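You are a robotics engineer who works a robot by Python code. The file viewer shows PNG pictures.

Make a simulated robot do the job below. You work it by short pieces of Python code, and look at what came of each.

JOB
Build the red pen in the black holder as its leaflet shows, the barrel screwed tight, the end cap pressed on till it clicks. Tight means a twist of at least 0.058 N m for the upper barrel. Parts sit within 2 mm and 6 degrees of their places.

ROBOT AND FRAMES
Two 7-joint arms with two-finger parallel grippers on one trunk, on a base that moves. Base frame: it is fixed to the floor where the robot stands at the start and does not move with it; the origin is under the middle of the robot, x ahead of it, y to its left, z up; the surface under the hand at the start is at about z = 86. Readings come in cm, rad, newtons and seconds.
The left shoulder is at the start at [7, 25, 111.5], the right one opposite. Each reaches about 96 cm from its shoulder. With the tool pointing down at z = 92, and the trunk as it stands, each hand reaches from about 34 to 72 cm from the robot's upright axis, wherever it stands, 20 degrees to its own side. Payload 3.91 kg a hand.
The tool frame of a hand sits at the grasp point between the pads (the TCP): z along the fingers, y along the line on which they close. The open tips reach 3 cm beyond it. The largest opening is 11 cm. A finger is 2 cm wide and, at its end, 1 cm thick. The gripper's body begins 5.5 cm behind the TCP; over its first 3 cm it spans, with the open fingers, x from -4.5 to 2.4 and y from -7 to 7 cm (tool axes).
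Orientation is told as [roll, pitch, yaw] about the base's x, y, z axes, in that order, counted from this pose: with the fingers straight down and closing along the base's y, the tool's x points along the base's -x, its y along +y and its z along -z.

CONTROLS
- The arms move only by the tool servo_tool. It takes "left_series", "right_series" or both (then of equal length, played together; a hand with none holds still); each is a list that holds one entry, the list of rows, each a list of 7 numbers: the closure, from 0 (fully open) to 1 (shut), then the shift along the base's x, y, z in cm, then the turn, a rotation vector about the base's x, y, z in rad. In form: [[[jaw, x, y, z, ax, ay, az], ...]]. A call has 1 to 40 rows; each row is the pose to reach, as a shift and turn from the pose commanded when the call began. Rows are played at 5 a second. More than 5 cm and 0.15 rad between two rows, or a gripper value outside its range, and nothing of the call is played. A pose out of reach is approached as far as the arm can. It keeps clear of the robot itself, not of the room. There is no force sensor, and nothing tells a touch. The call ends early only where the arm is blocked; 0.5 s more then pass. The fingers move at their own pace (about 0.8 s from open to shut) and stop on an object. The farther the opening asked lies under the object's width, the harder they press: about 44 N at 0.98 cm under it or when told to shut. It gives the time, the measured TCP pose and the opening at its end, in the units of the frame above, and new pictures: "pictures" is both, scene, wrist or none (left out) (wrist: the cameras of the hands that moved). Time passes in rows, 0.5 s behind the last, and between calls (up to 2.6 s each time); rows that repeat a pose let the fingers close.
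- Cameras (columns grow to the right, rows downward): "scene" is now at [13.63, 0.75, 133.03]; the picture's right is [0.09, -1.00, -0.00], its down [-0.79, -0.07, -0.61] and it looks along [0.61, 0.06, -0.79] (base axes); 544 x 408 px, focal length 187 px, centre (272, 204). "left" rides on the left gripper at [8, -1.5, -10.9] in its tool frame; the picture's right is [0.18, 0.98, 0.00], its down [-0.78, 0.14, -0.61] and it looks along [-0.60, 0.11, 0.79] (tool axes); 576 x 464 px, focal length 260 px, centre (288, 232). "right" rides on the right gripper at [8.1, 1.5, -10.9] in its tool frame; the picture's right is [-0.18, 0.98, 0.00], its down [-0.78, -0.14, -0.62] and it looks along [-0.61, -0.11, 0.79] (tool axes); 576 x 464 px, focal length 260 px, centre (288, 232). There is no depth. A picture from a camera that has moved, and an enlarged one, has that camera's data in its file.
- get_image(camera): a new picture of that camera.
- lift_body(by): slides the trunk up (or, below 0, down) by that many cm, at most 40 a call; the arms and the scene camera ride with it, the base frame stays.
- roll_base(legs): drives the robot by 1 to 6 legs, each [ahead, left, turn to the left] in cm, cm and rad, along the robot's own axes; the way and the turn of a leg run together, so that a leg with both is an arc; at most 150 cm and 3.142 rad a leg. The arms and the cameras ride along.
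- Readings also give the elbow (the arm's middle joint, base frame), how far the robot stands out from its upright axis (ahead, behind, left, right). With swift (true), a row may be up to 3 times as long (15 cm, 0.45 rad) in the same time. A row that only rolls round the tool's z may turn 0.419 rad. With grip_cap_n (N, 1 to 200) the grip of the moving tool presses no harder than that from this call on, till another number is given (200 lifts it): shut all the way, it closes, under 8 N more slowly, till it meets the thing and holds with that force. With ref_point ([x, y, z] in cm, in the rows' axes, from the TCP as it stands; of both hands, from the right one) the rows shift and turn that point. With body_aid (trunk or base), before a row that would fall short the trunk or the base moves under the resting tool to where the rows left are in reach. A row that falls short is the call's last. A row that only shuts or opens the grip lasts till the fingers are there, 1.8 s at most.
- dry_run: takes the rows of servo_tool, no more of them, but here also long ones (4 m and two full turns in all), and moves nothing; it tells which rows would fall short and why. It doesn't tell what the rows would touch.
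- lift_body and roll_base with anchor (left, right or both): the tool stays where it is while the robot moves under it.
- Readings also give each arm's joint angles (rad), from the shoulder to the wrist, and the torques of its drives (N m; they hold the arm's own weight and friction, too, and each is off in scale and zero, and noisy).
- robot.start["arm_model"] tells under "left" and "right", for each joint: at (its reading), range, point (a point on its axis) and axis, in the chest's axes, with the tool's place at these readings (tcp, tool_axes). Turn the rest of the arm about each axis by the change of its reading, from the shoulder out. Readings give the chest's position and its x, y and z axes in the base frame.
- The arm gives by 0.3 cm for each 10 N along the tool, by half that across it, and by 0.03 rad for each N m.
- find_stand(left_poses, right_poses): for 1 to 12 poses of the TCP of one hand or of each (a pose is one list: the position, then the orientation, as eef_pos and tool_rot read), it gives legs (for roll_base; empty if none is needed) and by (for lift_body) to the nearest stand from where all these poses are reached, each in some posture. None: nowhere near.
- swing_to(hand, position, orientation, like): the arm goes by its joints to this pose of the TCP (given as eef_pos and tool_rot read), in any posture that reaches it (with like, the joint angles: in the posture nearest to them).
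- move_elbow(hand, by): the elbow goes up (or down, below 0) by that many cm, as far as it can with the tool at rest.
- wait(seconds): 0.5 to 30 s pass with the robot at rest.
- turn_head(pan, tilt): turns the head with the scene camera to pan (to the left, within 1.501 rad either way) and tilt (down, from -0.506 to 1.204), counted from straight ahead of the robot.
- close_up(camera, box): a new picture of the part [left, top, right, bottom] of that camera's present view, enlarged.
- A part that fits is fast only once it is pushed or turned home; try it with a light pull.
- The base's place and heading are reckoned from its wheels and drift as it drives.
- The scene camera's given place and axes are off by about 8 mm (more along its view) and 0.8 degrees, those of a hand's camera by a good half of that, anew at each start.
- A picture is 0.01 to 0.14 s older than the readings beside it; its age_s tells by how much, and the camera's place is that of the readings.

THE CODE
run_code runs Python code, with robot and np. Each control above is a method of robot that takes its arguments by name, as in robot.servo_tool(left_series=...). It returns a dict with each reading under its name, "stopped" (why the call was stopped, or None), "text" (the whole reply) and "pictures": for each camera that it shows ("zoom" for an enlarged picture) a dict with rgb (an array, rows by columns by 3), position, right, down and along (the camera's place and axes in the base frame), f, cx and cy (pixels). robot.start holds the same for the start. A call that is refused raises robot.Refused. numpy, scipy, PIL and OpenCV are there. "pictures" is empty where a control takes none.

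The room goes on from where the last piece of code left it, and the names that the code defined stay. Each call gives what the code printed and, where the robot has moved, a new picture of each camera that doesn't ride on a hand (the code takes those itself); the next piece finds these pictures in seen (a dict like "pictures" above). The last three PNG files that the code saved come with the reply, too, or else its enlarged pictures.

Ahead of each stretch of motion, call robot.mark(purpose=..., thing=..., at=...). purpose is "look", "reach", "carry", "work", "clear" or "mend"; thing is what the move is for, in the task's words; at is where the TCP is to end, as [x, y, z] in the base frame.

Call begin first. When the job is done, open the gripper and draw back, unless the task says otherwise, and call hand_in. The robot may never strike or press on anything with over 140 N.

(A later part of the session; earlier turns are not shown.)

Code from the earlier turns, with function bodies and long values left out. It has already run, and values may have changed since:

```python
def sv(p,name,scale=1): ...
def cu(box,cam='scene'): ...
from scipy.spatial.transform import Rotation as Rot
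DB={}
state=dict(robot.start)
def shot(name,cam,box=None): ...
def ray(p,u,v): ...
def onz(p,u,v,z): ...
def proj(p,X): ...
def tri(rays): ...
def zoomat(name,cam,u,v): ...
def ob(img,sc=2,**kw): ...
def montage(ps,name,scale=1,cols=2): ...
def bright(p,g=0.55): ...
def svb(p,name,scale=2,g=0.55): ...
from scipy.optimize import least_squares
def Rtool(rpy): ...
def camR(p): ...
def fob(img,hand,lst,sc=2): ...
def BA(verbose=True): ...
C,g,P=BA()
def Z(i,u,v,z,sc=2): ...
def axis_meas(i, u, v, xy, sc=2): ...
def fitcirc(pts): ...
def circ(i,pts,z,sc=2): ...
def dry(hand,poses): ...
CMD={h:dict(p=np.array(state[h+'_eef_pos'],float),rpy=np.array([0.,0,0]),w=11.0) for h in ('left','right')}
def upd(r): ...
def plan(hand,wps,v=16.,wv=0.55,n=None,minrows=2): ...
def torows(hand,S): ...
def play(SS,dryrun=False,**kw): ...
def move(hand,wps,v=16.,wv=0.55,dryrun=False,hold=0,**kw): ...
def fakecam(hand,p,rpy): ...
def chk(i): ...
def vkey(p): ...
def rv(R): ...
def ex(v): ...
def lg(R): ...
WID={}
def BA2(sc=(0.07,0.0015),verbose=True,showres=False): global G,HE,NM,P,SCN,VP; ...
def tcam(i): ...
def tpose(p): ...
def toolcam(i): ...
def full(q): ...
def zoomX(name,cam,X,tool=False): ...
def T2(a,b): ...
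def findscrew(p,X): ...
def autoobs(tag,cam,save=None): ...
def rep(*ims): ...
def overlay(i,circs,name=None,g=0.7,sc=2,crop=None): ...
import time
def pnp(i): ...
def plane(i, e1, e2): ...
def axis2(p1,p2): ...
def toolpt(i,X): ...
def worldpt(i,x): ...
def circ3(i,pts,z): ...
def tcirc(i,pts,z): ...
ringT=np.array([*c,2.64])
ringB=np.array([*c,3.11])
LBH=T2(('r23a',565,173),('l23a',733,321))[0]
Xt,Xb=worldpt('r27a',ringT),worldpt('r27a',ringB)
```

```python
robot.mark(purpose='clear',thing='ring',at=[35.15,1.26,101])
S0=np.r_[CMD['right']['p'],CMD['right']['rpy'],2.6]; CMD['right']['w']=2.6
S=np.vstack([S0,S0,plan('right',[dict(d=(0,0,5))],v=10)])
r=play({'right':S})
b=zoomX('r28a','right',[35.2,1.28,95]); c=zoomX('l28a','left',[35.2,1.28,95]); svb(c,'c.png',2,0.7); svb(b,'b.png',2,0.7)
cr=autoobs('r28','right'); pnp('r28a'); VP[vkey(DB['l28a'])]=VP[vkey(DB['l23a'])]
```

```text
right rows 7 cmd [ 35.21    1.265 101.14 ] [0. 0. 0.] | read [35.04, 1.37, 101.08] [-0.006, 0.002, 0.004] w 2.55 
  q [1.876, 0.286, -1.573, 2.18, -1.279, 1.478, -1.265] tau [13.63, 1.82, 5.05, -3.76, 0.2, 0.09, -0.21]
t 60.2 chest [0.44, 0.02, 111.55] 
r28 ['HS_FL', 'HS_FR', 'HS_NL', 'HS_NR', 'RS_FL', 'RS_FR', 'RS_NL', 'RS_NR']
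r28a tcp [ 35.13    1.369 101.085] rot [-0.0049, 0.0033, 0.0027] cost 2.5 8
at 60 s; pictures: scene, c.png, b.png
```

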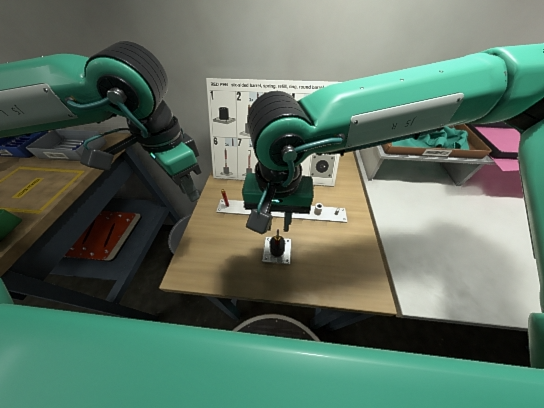

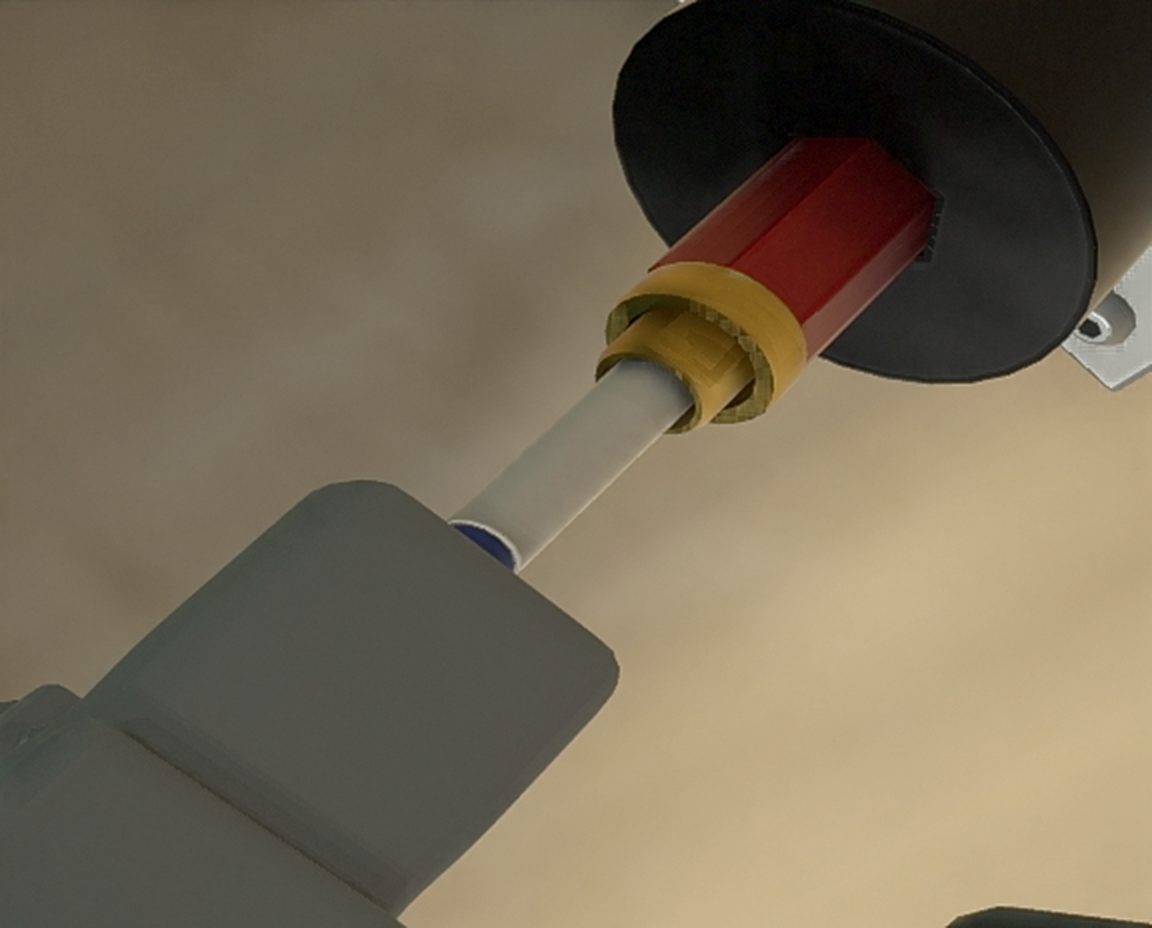

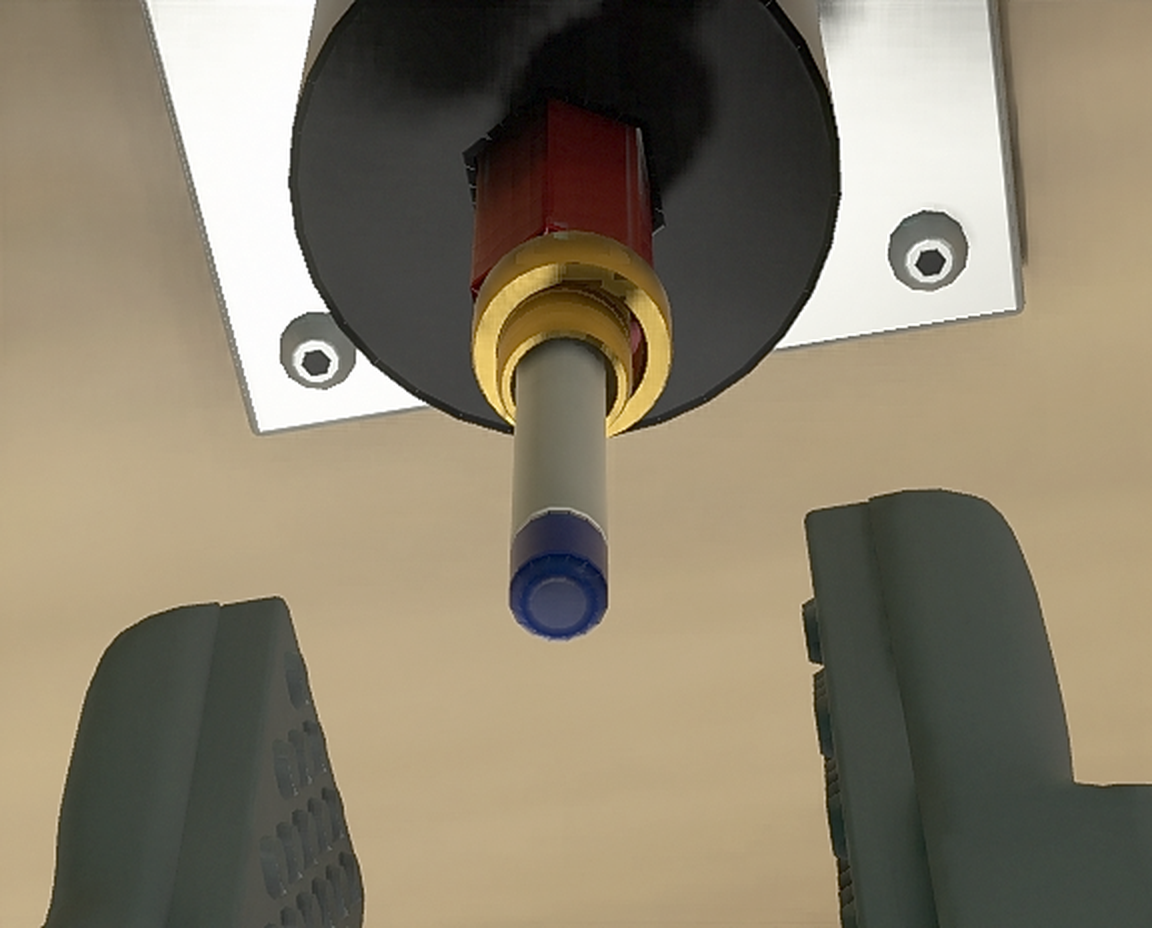

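```python
print('ring top',T2(('r28a',572,350),('l28a',690,358)),'refill',T2(('r28a',557,605),('l19a',463,566)))
robot.mark(purpose='reach',thing='round barrel',at=[48.24,17.74,97.8])
wr=[dict(p=(39.5,-20.5,105.0),yaw=0.72,w=2.0)]; wl=[dict(p=(47.6,17.9,101.5),yaw=1.4,w=2.4),dict(p=(48.27,17.75,97.7),yaw=np.pi/2,v=6)]
n=max(len(plan('right',wr)),len(plan('left',wl,wv=0.7)))
r=play({'right':plan('right',wr,n=n),'left':plan('left',wl,wv=0.7,n=n)})
a=zoomX('l29a','left',[48.24,17.75,92.0]); svb(a,'a.png',2,0.7)
cr=autoobs('l29','left')+autoobs('r29','right')
b=zoomX('r29a','right',[35.24,1.27,95.0]); svb(b,'b.png',2,0.7); c=zoomX('r29b','right',[35.24,1.27,100.0]); svb(c,'c.png',1,0.7)
def dryabs(hand,poses):
    S=np.array([[*p[:3],0,0,p[3],2.0] for p in poses]); return play({hand:S},dryrun=True)
print(dryabs('left',[(48.25,17.75,93,1.57),(48.25,17.75,101,1.57),(42,10,104,2.8),(35.24,1.27,103,4.0),(35.24,1.27,99,4.0)]+[(35.24,1.27,99,y) for y in np.arange(3.6,-1.7,-0.4)]))
```

```text
ring top (array([35.235,  1.317, 93.451]), 0.004) refill (array([35.202,  1.238, 96.787]), 0.001)
right rows 27 cmd [ 39.5 -20.5 105. ] [0.   0.   0.72] | read [39.54, -20.61, 105.06] [0.003, 0.004, 0.718] w 2.04 
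  q [1.829, 0.946, -1.44, 2.309, -1.225, 1.716, -2.463] tau [10.61, -1.84, 4.65, -4.89, 0.21, -0.02, -0.12]
left rows 27 cmd [48.27 17.75 97.7 ] [0.    0.    1.571] | read [48.17, 17.63, 97.8] [0.007, -0.003, 1.568] w 2.37 
  q [1.887, 0.799, -1.789, 2.103, -1.375, 1.471, -0.304] tau [20.6, -2.14, 10.14, -2.66, 0.06, -0.17, 0.08]
t 67.7 chest [0.36, 0.01, 111.62] 
l29 ['RS_FL', 'RS_NL']
r29 ['HS_FL', 'HS_FR', 'HS_NL', 'HS_NR', 'RS_NR']
every row is in reach
at 68 s; pictures: scene, a.png, b.png, c.png
```

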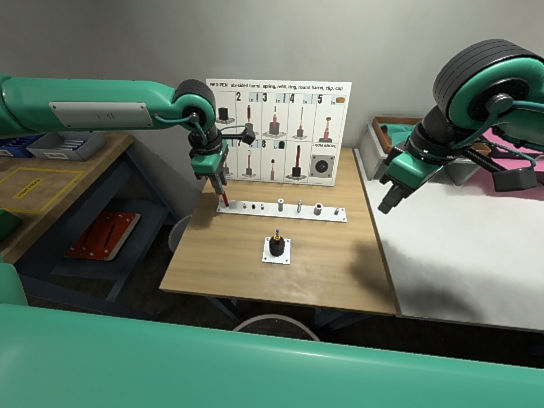

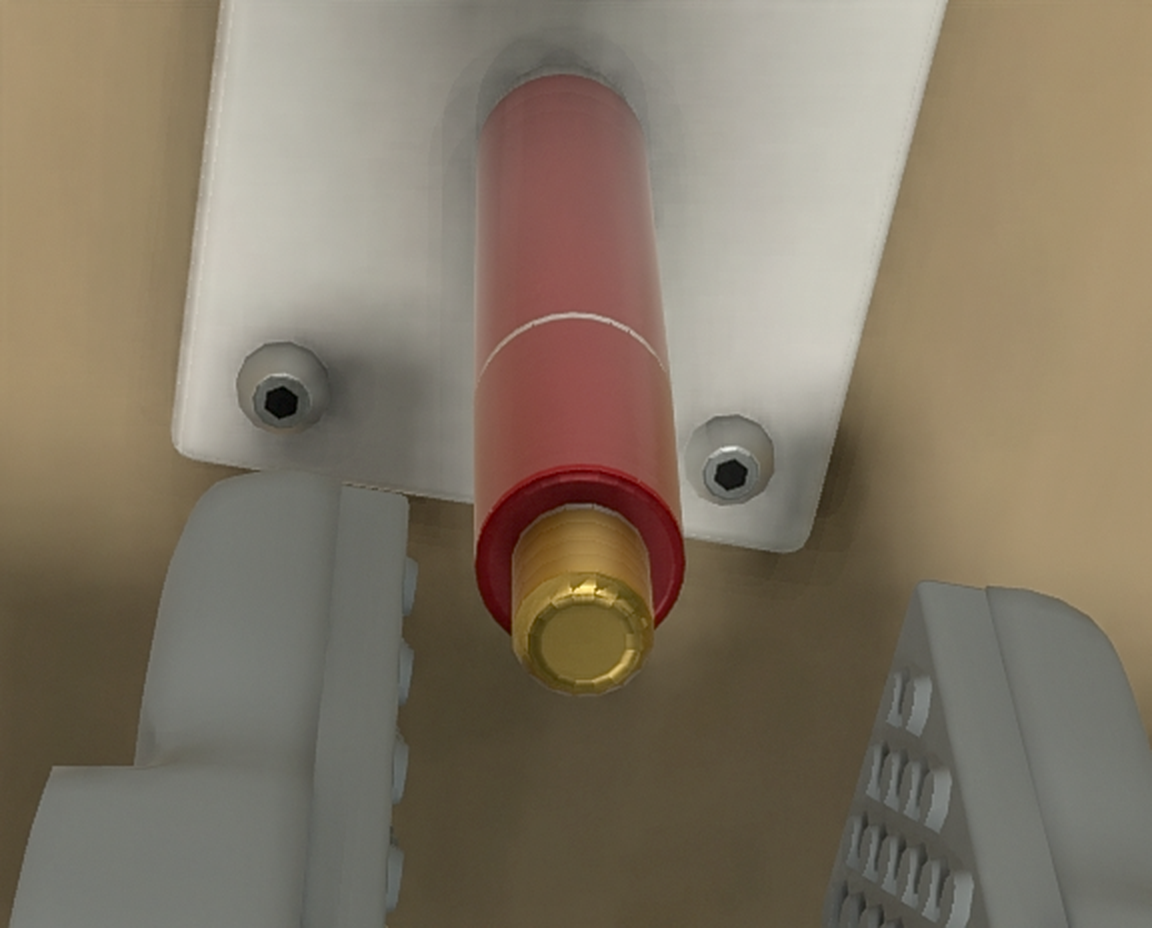

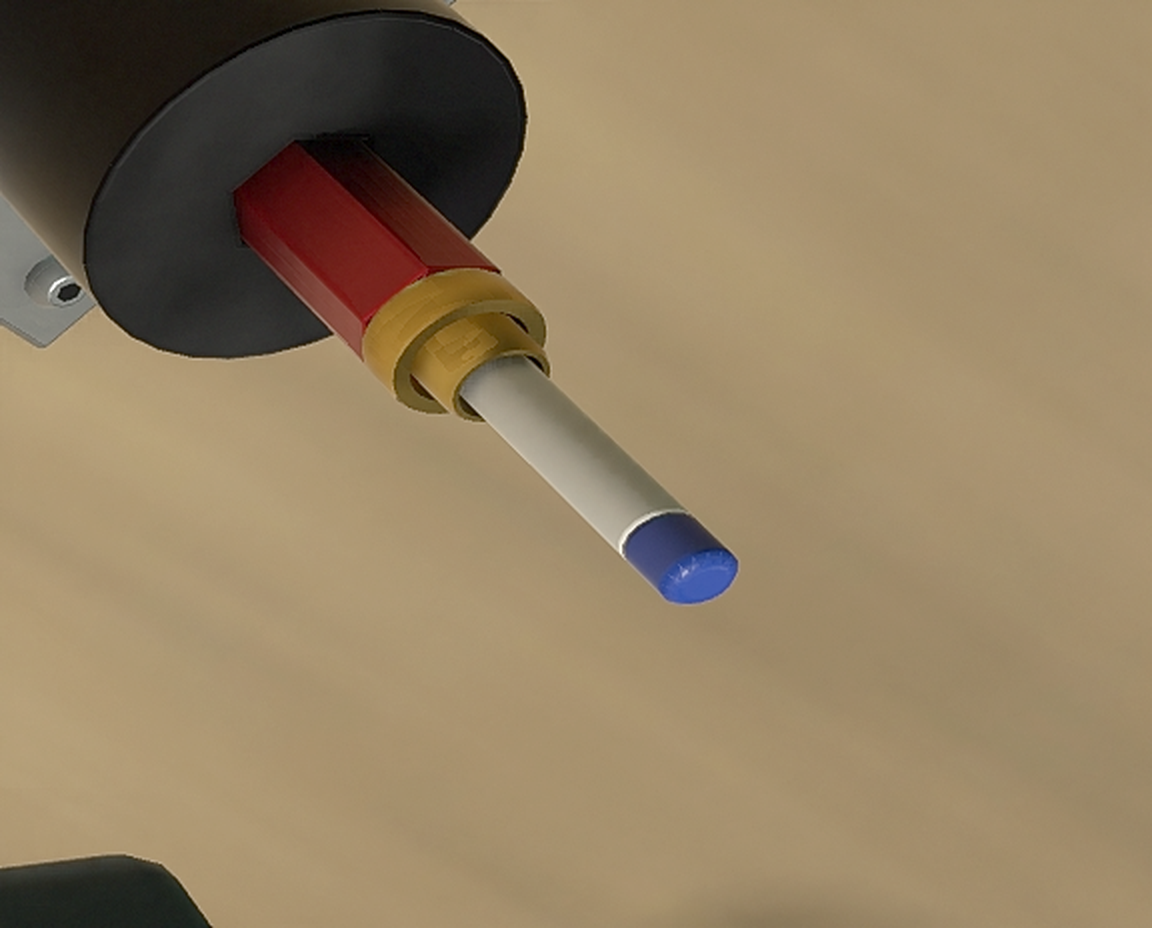

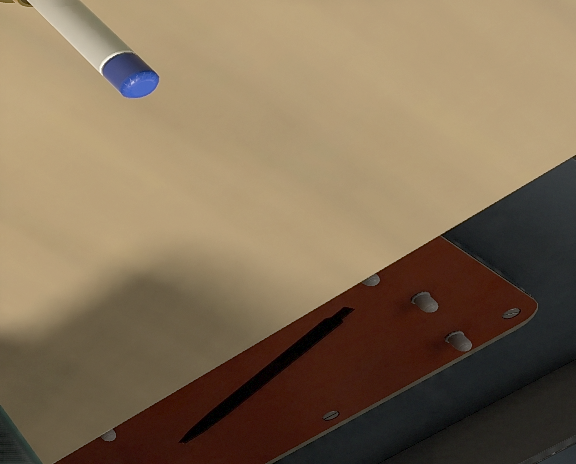

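```python
ob('l29a',UB=(583,644))
fob('l29a','left',[(1,-1,411,495),(1,1,920,578)]); WID[('left',state['t'])]=2.4
t0=time.time(); BA2(verbose=False); print(time.time()-t0)
rep('l29a','r29a'); print({n:P[n].round(3).tolist() for n in ('UB','LBH','HOLE','KP','CAP','RS_NL','HS_NR')},HE['right'][0],HE['left'][0],G)
xy=P['UB'][:2]
print('edges low',axis_meas('l29a',477,180,xy),axis_meas('l29a',650,180,xy),'high',axis_meas('l29a',475,520,xy),axis_meas('l29a',684,520,xy))
print('stub',axis_meas('l29a',512,600,xy),axis_meas('l29a',653,600,xy))
for z in (93.2,93.25,93.3): print(z,circ3('l29a',[(475,558),(686,565),(582,464),(510,490),(655,494)],z))
for z in (87.05,87.15): print(z,circ3('l29a',[(482,130),(560,75),(643,127),(520,87),(605,86)],z))
for z in (91.2,91.3,91.4): print('line',z,circ3('l29a',[(479,375),(575,315),(668,372),(520,332),(630,331)],z))
```

```text
11.370861053466797
l29a tcp [48.075 17.604 97.828] rot [0.005, -0.0022, 1.5679]
r29a tcp [ 39.548 -20.636 105.107] rot [0.0043, 0.0034, 0.7198]
{'UB': [48.242, 17.74, 94.03], 'LBH': [35.211, 1.262, 93.972], 'HOLE': [35.243, 1.26, 90.765], 'KP': [48.238, -4.246, 91.984], 'CAP': [48.233, 9.508, 88.08], 'RS_NL': [46.552, 19.94, 87.092], 'HS_NR': [32.539, -1.435, 87.094]} [  8.735   1.48  -11.207] [  7.813  -1.956 -10.761] [0.961 2.998 0.084]
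edges low (-0.602, 87.593) (0.588, 87.745) high (-0.585, 92.637) (0.588, 92.758)
stub (-0.379, 93.54) (0.38, 93.614)
93.2 (array([48.255, 17.694]), np.float64(0.577))
93.25 (array([48.261, 17.668]), np.float64(0.576))
93.3 (array([48.267, 17.642]), np.float64(0.574))
87.05 (array([48.232, 17.803]), np.float64(0.611))
87.15 (array([48.24 , 17.766]), np.float64(0.608))
line 91.2 (array([48.239, 17.758]), np.float64(0.615))
line 91.3 (array([48.25 , 17.712]), np.float64(0.612))
line 91.4 (array([48.26 , 17.666]), np.float64(0.608))
at 68 s; pictures: none, as the robot has not moved
```

```python
robot.mark(purpose='reach',thing='round barrel',at=[48.24,17.74,92.6])
r=move('left',[dict(d=(0.12,0.10,-2),rpy=(-0.003,0,np.pi/2),w=2.1,v=6),dict(d=(0,0,-3.2),v=5)])
cr=autoobs('l30','left'); a=zoomX('l30a','left',[0,0,1.0],True); pnp('l30a'); svb(a,'a.png',2,0.7)
print(proj(tcam('l30a'),P['UB'])*2, toolpt('l30a',P['UB']),toolpt('l30a',[48.24,17.74,87.2]))
```

```text
left rows 7 cmd [48.39 17.85 92.5 ] [-0.003  0.     1.571] | read [48.36, 17.77, 92.54] [0.002, -0.002, 1.566] w 2.06 
  q [1.798, 0.796, -1.834, 2.108, -1.487, 1.407, -0.288] tau [20.39, -1.7, 10.36, -1.62, 0.06, -0.17, 0.1]
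t 69.3 chest [0.36, 0.01, 111.62] 
l30 []
l30a tcp [48.315 17.811 92.554] rot [0.0027, -0.0026, 1.5664] cost 0.0 0
[621.891 808.093] [ 0.068  0.077 -1.476] [0.086 0.06  5.354]
at 69 s; pictures: scene, a.png
```

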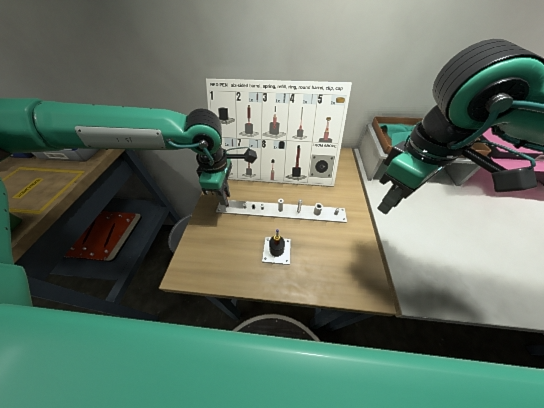

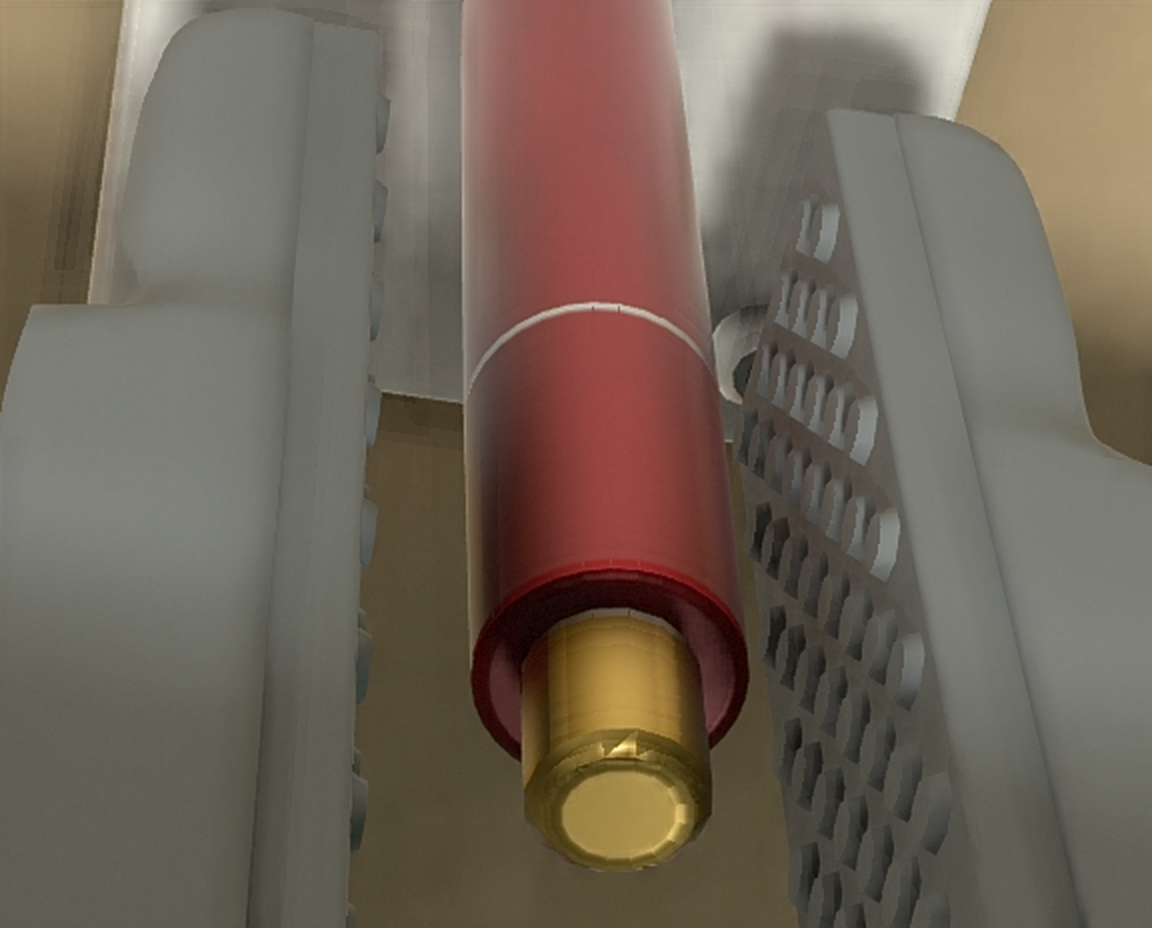

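```python
S=plan('left',[dict(d=(-0.06,-0.06,-0.15),w=1.8)],v=1.5)
E=S[-1].copy(); E[6]=0
r=play({'left':np.vstack([S,E])},grip_cap_n=14)
a=zoomX('l31a','left',[0,0,1.0],True); svb(a,'a.png',2,0.7); rep('l31a')
if 0.95<r['left_gripper_width']<1.35:
    robot.mark(purpose='carry',thing='round barrel',at=[35.22,1.25,102.8])
    c=CMD['left']['p']
    r=move('left',[dict(p=(c[0],c[1],96.6),v=6),dict(p=(45,13.5,102),yaw=2.35),dict(p=(36.3,2.6,105),yaw=3.8),dict(p=(35.32,1.28,104.2),yaw=4.0,v=7),dict(p=(35.32,1.28,102.75),v=4)],wv=0.7)
    b=zoomX('l32a','left',[0,0,6.0],True); svb(b,'b.png',2,0.7); zoomX('l32b','left',[0,0,1.0],True)
    c=zoomX('r32a','right',[35.2,1.28,96.5]); svb(c,'c.png',2,0.7)
    cr=autoobs('l32','left')+autoobs('r32','right'); pnp('r32a'); pnp('l32a')
```

```text
left rows 4 cmd [48.33 17.79 92.35] [-0.003  0.     1.571] | read [48.31, 17.72, 92.52] [0.002, -0.002, 1.566] w 1.12 
  q [1.794, 0.794, -1.834, 2.108, -1.491, 1.407, -0.286] tau [20.95, -2.22, 10.57, -1.65, 0.02, -0.13, 0.12]
t 71.1 chest [0.36, 0.01, 111.62] 
l31a tcp [48.23  17.706 92.503] rot [0.0016, -0.0036, 1.5665]
left rows 32 cmd [ 35.32   1.28 102.75] [-0.003  0.     4.   ] | read [35.33, 1.1, 102.71] [-0.008, -0.001, -2.288] w 1.11 
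  q [2.272, 0.311, -1.883, 2.21, -1.033, 1.157, 2.527] tau [17.79, 2.12, 7.85, -5.09, 0.13, -0.05, 0.09]
t 78.1 chest [0.39, -0.13, 111.52] 
l32 ['HS_FL', 'HS_FR', 'HS_NL', 'HS_NR', 'RS_FR', 'RS_NR']
r32 ['HS_FL', 'HS_FR', 'HS_NL', 'HS_NR', 'RS_NR']
r32a tcp [ 39.527 -20.718 105.097] rot [0.0042, 0.0029, 0.719] cost 2.7 5
l32a tcp [ 35.357   1.158 102.798] rot [-0.007, -0.0011, -2.2882] cost 2.9 6
at 78 s; pictures: scene, a.png, b.png, c.png
```

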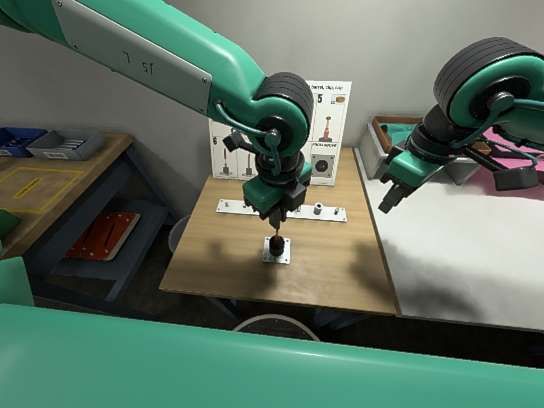

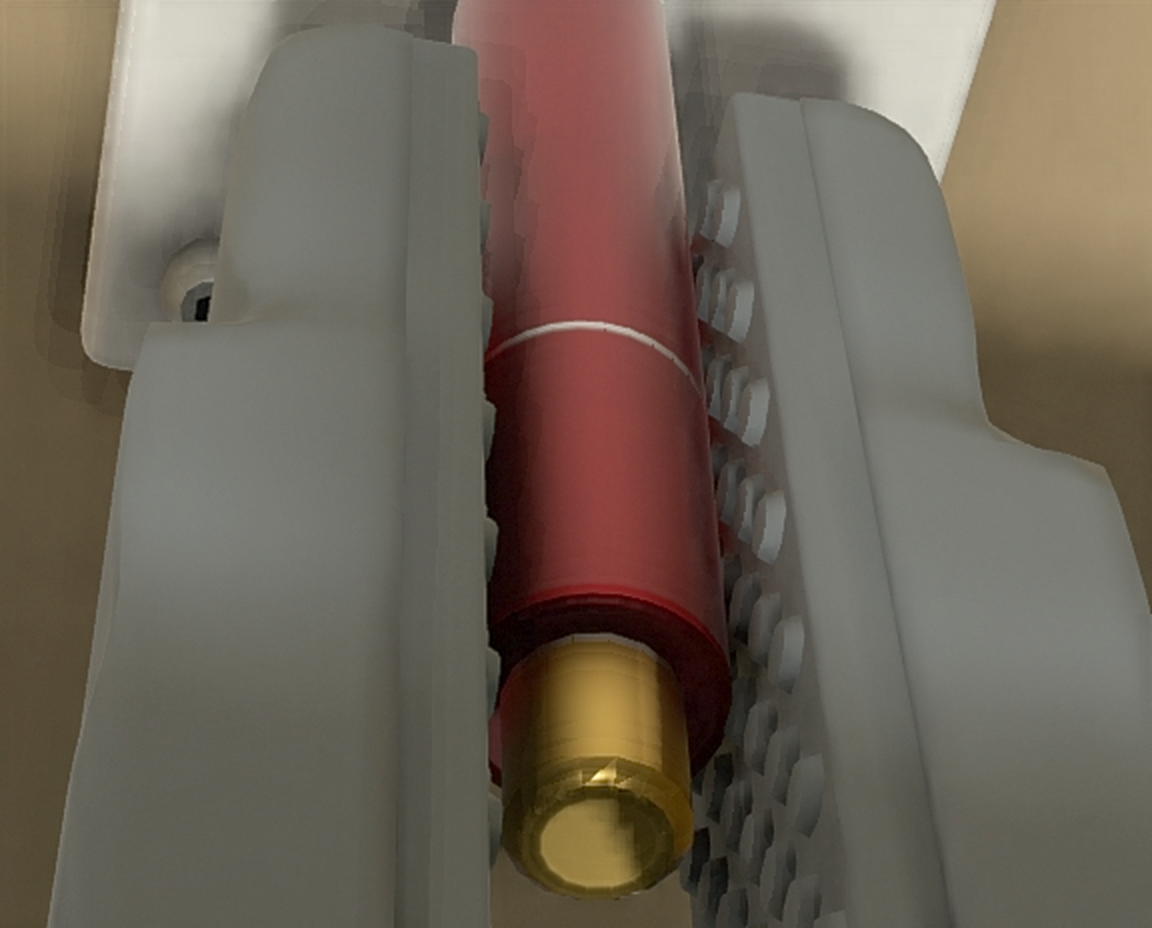

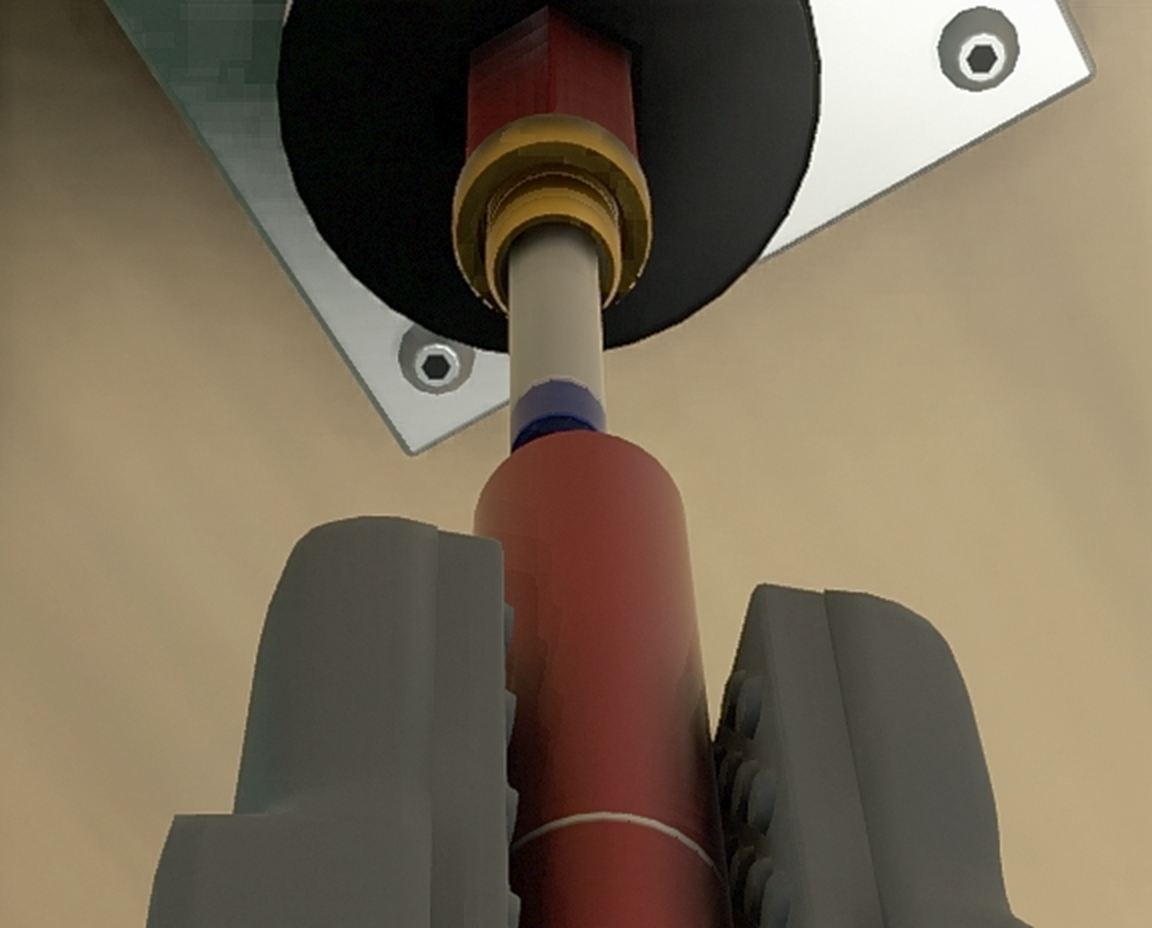

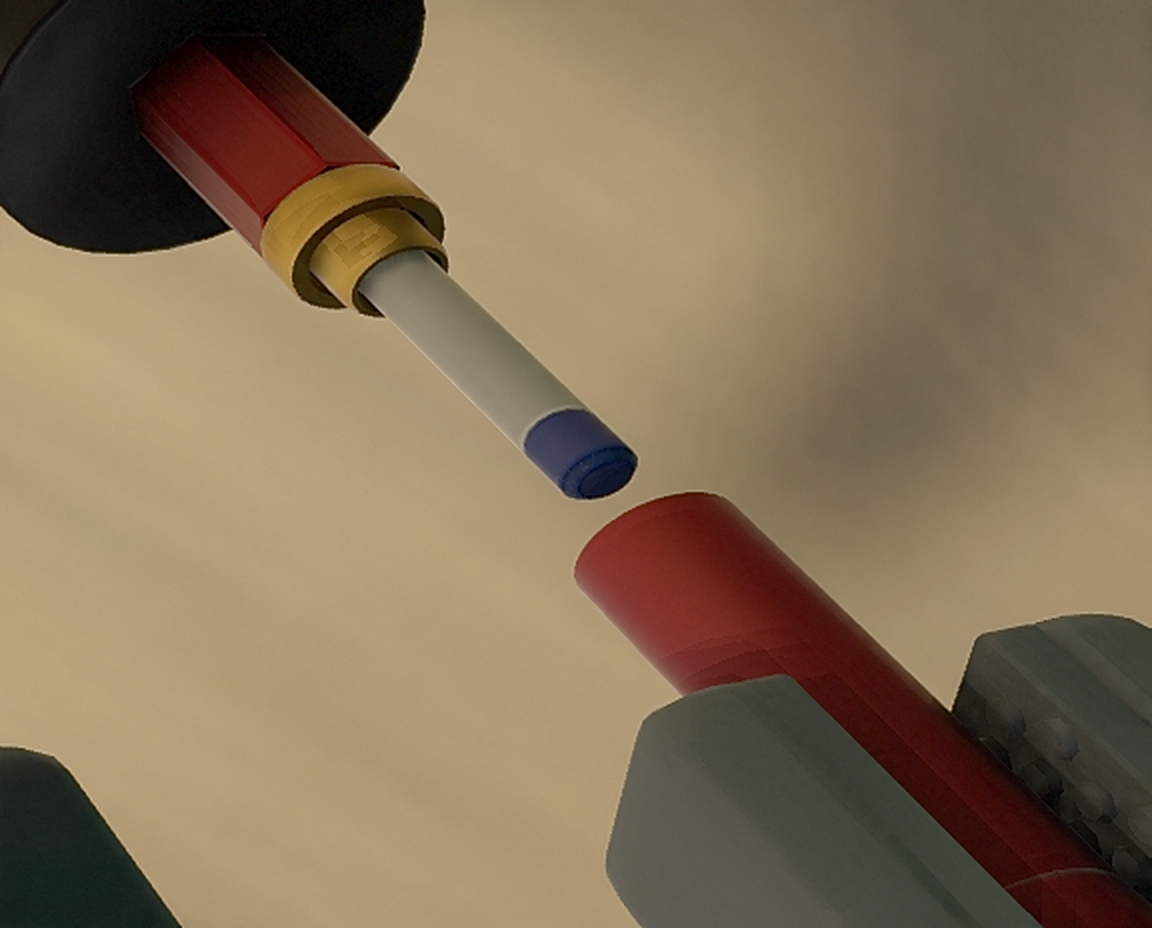

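```python
def fit3(views,X0,r=None):
    def res(x):
        rr=r if r is not None else x[3]; out=[]
        for i,pts in views:
            for u,v in pts: out.append(np.linalg.norm(Z(i,u,v,x[2])[:2]-x[:2])-rr)
        return out
    s=least_squares(res,[*X0,0.5] if r is None else X0); return s.x,np.abs(s.fun).max()
BA2(verbose=False); rep('l32a','r32a'); print(HE['left'][0],P['HOLE'])
print('UB bottom',fit3([('l32a',[(475,515),(490,477),(520,448),(580,429),(640,446),(670,474),(683,503)]),('r32a',[(574,572),(583,549),(610,522),(650,502),(695,492),(722,497)])],[35.3,1.2,97.5]))
print('line',fit3([('l32a',[(516,845),(560,821),(605,815),(660,825),(712,863)]),('r32a',[(1008,888),(1050,874),(1090,869),(1115,873)])],[35.3,1.2,101.5],0.6))
print('thread',fit3([('l32a',[(490,280),(505,235),(553,215),(600,232),(620,275),(500,305),(612,300)]),('r32a',[(353,300),(365,273),(400,252),(440,252),(449,264),(365,315)])],[35.2,1.26,94]))
print('refill',T2(('r32a',602,478),('r28a',557,605)))
at=axis2(plane('l32a',((509,270),(511,430)),((599,270),(607,430))),plane('r32a',((385,316),(524,450)),((449,272),(585,408))))
print('refill axis',at(94),at(96.8))
```

```text
l32a tcp [ 35.346   1.148 102.784] rot [-0.0073, -0.0011, -2.2883]
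r32a tcp [ 39.516 -20.72  105.098] rot [0.0041, 0.0029, 0.7188]
[  7.815  -1.961 -10.768] [35.235  1.256 90.762]
UB bottom (array([35.315,  1.181, 97.586,  0.598]), np.float64(0.008565694767936893))
line (array([ 35.345,   1.175, 101.6  ]), np.float64(0.007357361867694423))
thread (array([35.239,  1.253, 94.018,  0.406]), np.float64(0.024180411156804082))
refill (array([35.223,  1.225, 96.752]), 0.002)
refill axis [35.201  1.188] [35.21   1.198]
at 78 s; pictures: none, as the robot has not moved
```

```python
ubB=toolpt('l32a',[35.315,1.181,97.586]); print(ubB)
robot.mark(purpose='carry',thing='round barrel',at=[35.25,1.23,99.6])
r=move('left',[dict(d=(-0.09,0.05,-0.5),rpy=(0.001,-0.002,4.0),v=1.8),dict(d=(0,0,-2.65),v=3)])
b=zoomX('l33a','left',[0,0,5.0],True); svb(b,'b.png',2,0.7)
c=zoomX('r33a','right',[35.2,1.28,94.5]); svb(c,'c.png',2,0.7)
cr=autoobs('l33','left')+autoobs('r33','right'); pnp('r33a'); pnp('l33a'); print(worldpt('l33a',ubB))
```

```text
[ 0.01  -0.007  5.198]
left rows 8 cmd [35.23  1.33 99.6 ] [ 0.001 -0.002  4.   ] | read [35.27, 1.2, 99.69] [0.005, -0.001, -2.277] w 1.11 
  q [2.241, 0.288, -1.934, 2.241, -1.115, 1.093, 2.583] tau [17.87, 1.41, 7.67, -4.28, 0.0, -0.24, 0.15]
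t 80.2 chest [0.4, -0.14, 111.52] 
l33 ['HS_FL', 'HS_FR', 'HS_NL', 'RS_FR', 'RS_NR']
r33 ['HS_FL', 'HS_FR', 'HS_NL', 'HS_NR', 'RS_NR']
r33a tcp [ 39.524 -20.722 105.084] rot [0.0044, 0.003, 0.7189] cost 1.9 5
l33a tcp [35.268  1.214 99.73 ] rot [0.0039, -0.0009, -2.279] cost 1.0 5
[35.281  1.21  94.532]
at 80 s; pictures: scene, b.png, c.png
```

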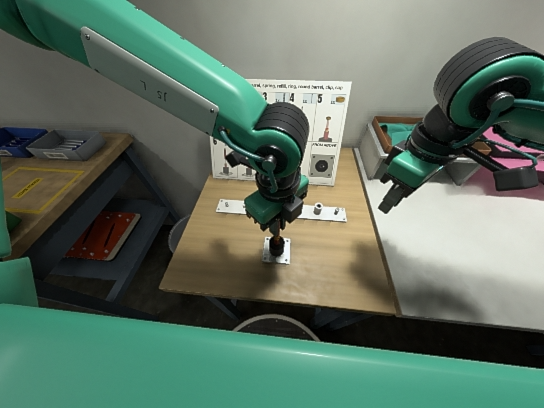

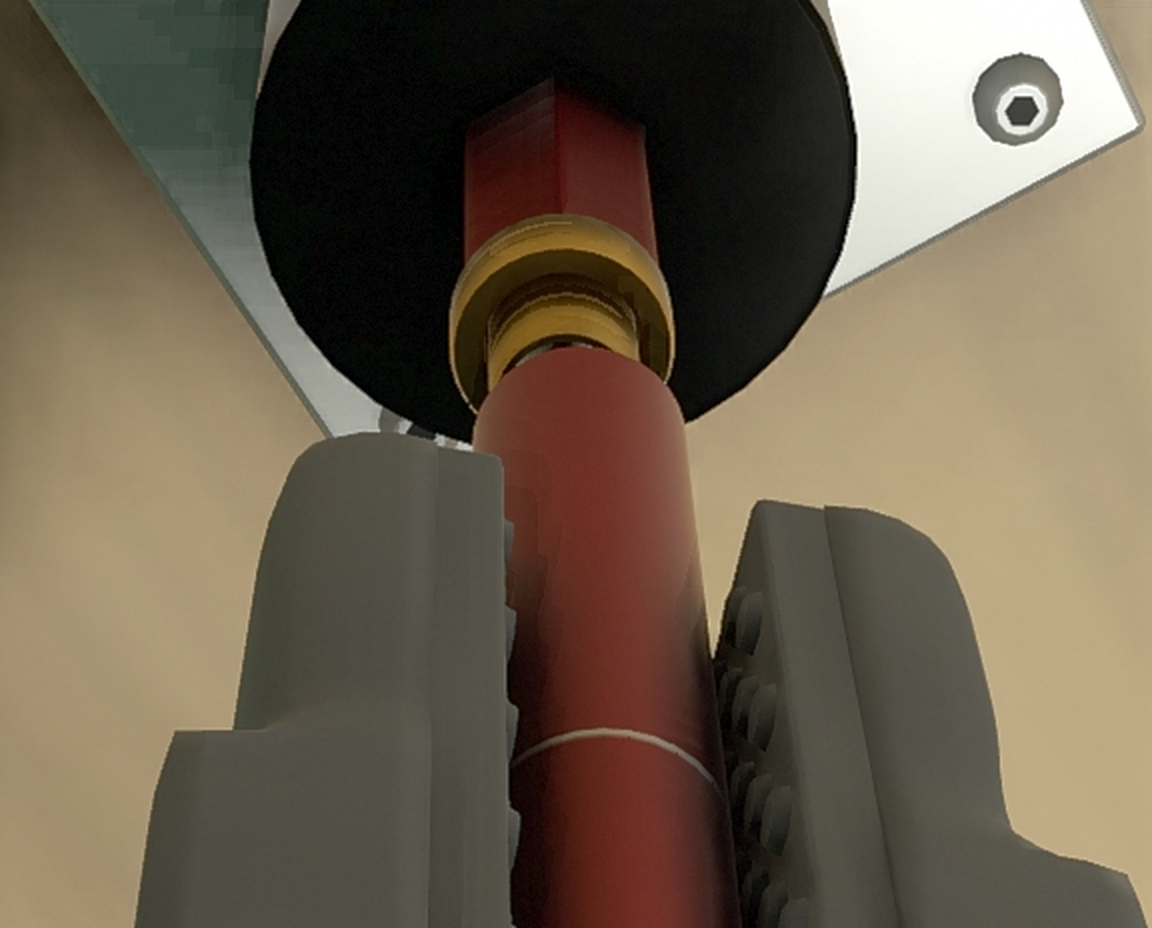

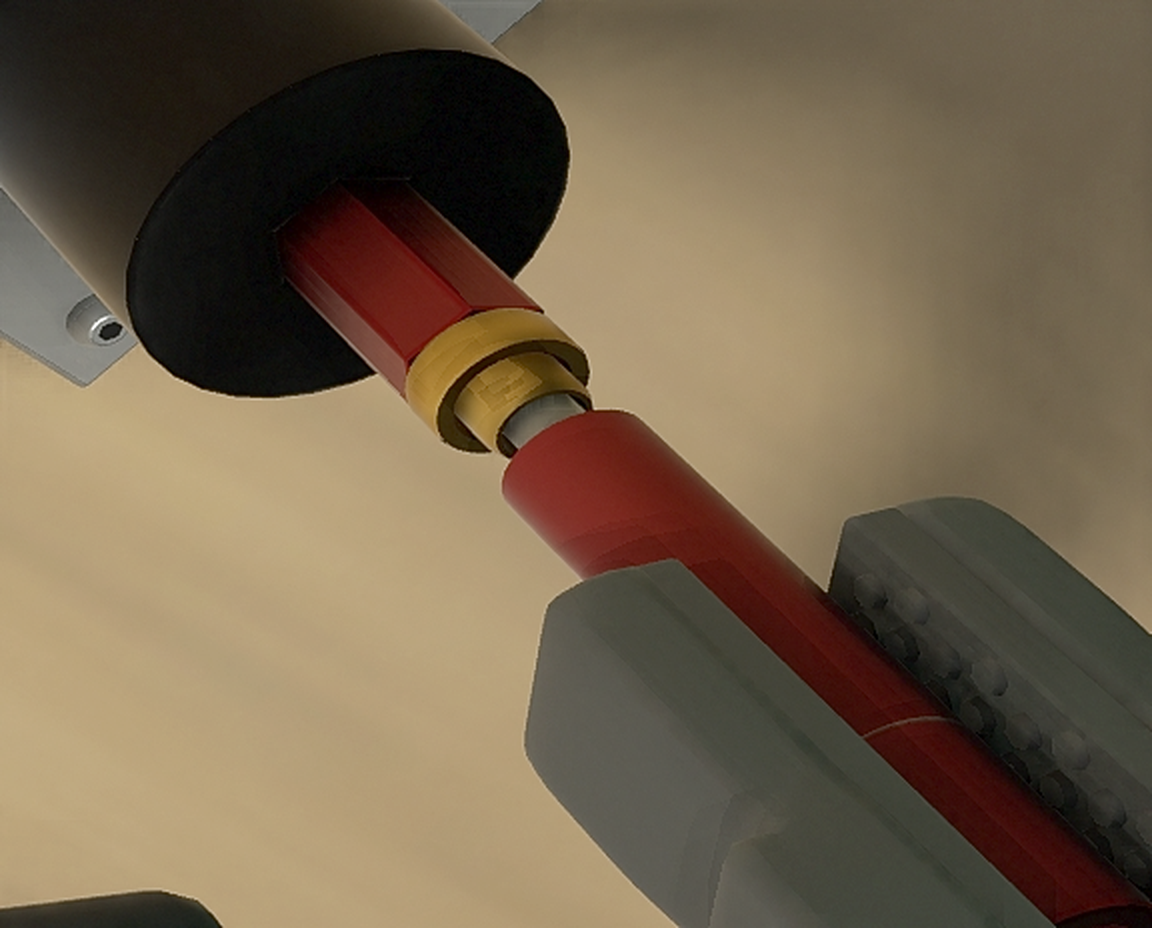

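```python
robot.mark(purpose='carry',thing='round barrel',at=[35.23,1.25,98.9])
r=move('left',[dict(d=(-0.04,0.04,-0.3),v=1.0),dict(d=(0,0,-0.55),v=1.0)])
def lookUB(tag):
    b=zoomX('l%sa'%tag,'left',[0,0,4.0],True); zoomX('l%sb'%tag,'left',[0,0,1.0],True)
    c=zoomX('r%sa'%tag,'right',[35.2,1.28,94.5])
    autoobs('l'+tag,'left');autoobs('r'+tag,'right'); pnp('r%sa'%tag); pnp('l%sa'%tag); X=worldpt('l%sa'%tag,ubB); print('UB bottom if no slip',X)
    svb(b,'b.png',2,0.7)
    overlay('r%sa'%tag,[(X,0.6)],'c.png',sc=4,crop=([35.23,1.26,93.7],350))
lookUB('34')
```

```text
left rows 7 cmd [35.19  1.37 98.75] [ 0.001 -0.002  4.   ] | read [35.17, 1.21, 99.0] [0.005, 0.001, -2.278] w 1.11 
  q [2.232, 0.281, -1.946, 2.248, -1.134, 1.077, 2.597] tau [18.25, 0.77, 7.43, -3.51, 0.18, -0.25, 0.14]
t 81.6 chest [0.4, -0.14, 111.53] 
l34 ['HS_FL', 'HS_FR', 'HS_NL', 'RS_FR', 'RS_NR']
r34 ['HS_FL', 'HS_FR', 'HS_NL', 'HS_NR', 'RS_NR']
r34a tcp [ 39.537 -20.733 105.085] rot [0.0043, 0.003, 0.7188] cost 2.0 5
l34a tcp [35.132  1.2   98.963] rot [0.0041, 0.0004, -2.28] cost 4.2 5
UB bottom if no slip [35.151  1.2   93.764]
at 82 s; pictures: scene, b.png, c.png
```

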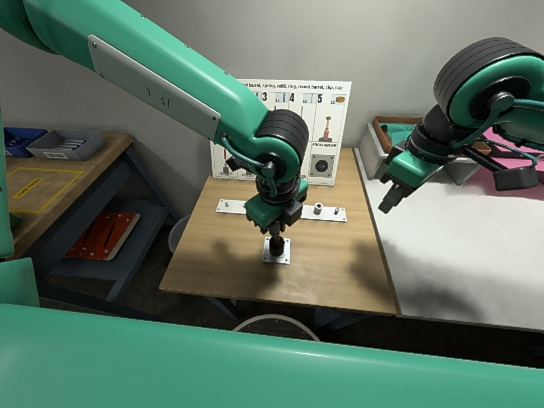

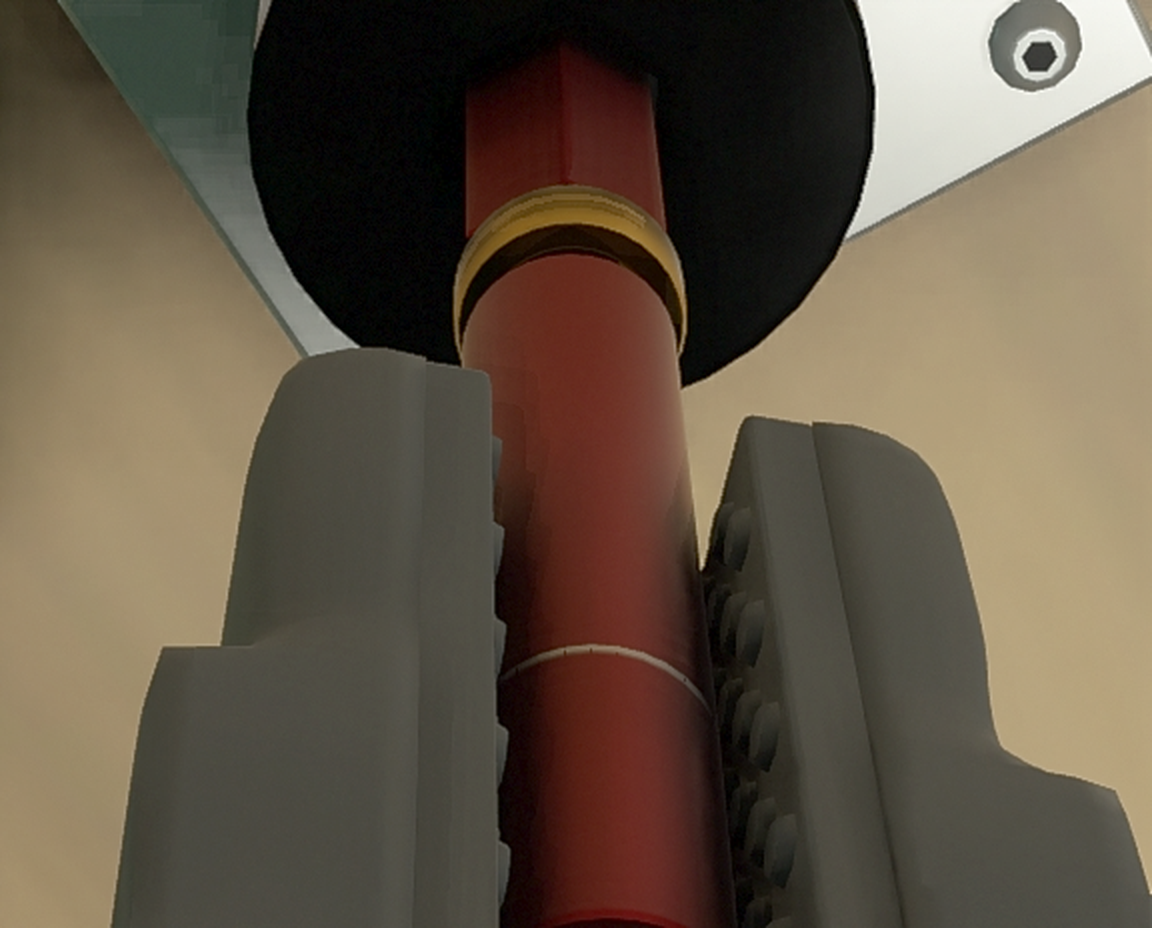

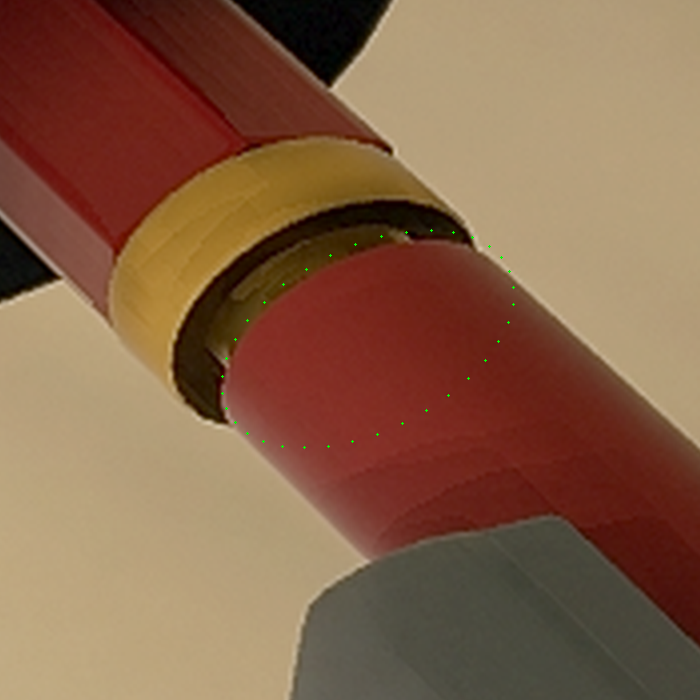

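```python
def roll_rows(hand,dyaw,step=0.3):
    c=CMD[hand]; n=int(np.ceil(abs(dyaw)/step))+1
    s=np.arange(1,n+1)/n; a=min(0.5,1.0/n*1.0)
    g=np.where(s<a,s*s/(2*a),np.where(s>1-a,1-a-(1-s)**2/(2*a),s-a/2))/(1-a)
    Rc=Rot.from_euler('xyz',c['rpy']); ax=Rc.apply([0,0,1])
    rows=[[float(np.clip(1-c['w']/11,0,1)),0.,0.,0.,*map(float,ax*dyaw*x)] for x in g]
    e=(Rot.from_rotvec(ax*dyaw)*Rc).as_euler('xyz'); e[2]+=2*np.pi*np.round((c['rpy'][2]+dyaw-e[2])/(2*np.pi))
    return rows,e
def roll(hand,dyaw,step=0.3,**kw):
    rows,e=roll_rows(hand,dyaw,step)
    r=robot.servo_tool(**{hand+'_series':[rows]},**kw); upd(r); CMD[hand]['rpy']=e; h=hand
    print(h,'rows',len(rows),'cmd',CMD[h]['p'],CMD[h]['rpy'],'| read',r[h+'_eef_pos'],r[h+'_tool_rot'],'w',r[h+'_gripper_width'],'\n  q',r[h+'_joint angles'],'tau',r[h+'_joint torques'],r['t'],r['stopped'])
    return r
robot.mark(purpose='work',thing='round barrel',at=[35.23,1.25,98.75])
r=move('left',[dict(d=(0.05,0.03,-0.15),rpy=(0,0,4.0))],v=1)
r=roll('left',-3.0,0.28)
lookUB('35')
```

```text
left rows 3 cmd [35.24  1.4  98.6 ] [0. 0. 4.] | read [35.16, 1.28, 99.01] [0.007, -0.001, -2.278] w 1.11 
  q [2.231, 0.283, -1.948, 2.248, -1.136, 1.077, 2.595] tau [14.98, 0.74, 4.79, -3.08, 0.08, -0.1, 0.07]
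t 82.5 chest [0.29, -0.16, 111.48] 
left rows 12 cmd [35.24  1.4  98.6 ] [0. 0. 1.] | read [35.13, 1.16, 98.99] [-0.002, -0.003, 1.001] w 1.11 
  q [1.894, 0.353, -1.651, 2.243, -1.316, 1.414, -0.283] tau [17.9, -0.25, 7.48, -2.17, 0.0, -0.22, 0.1] 85.3 None
l35 ['HS_FR', 'HS_NL', 'HS_NR']
r35 ['HS_FL', 'HS_FR', 'HS_NL', 'HS_NR', 'RS_NR']
r35a tcp [ 39.481 -20.743 105.068] rot [0.005, 0.0021, 0.7196] cost 0.9 5
l35a tcp [35.169  1.186 98.922] rot [-0.0027, -0.0042, 1.0006] cost 2.1 3
UB bottom if no slip [35.193  1.184 93.724]
at 85 s; pictures: scene, b.png, c.png
```

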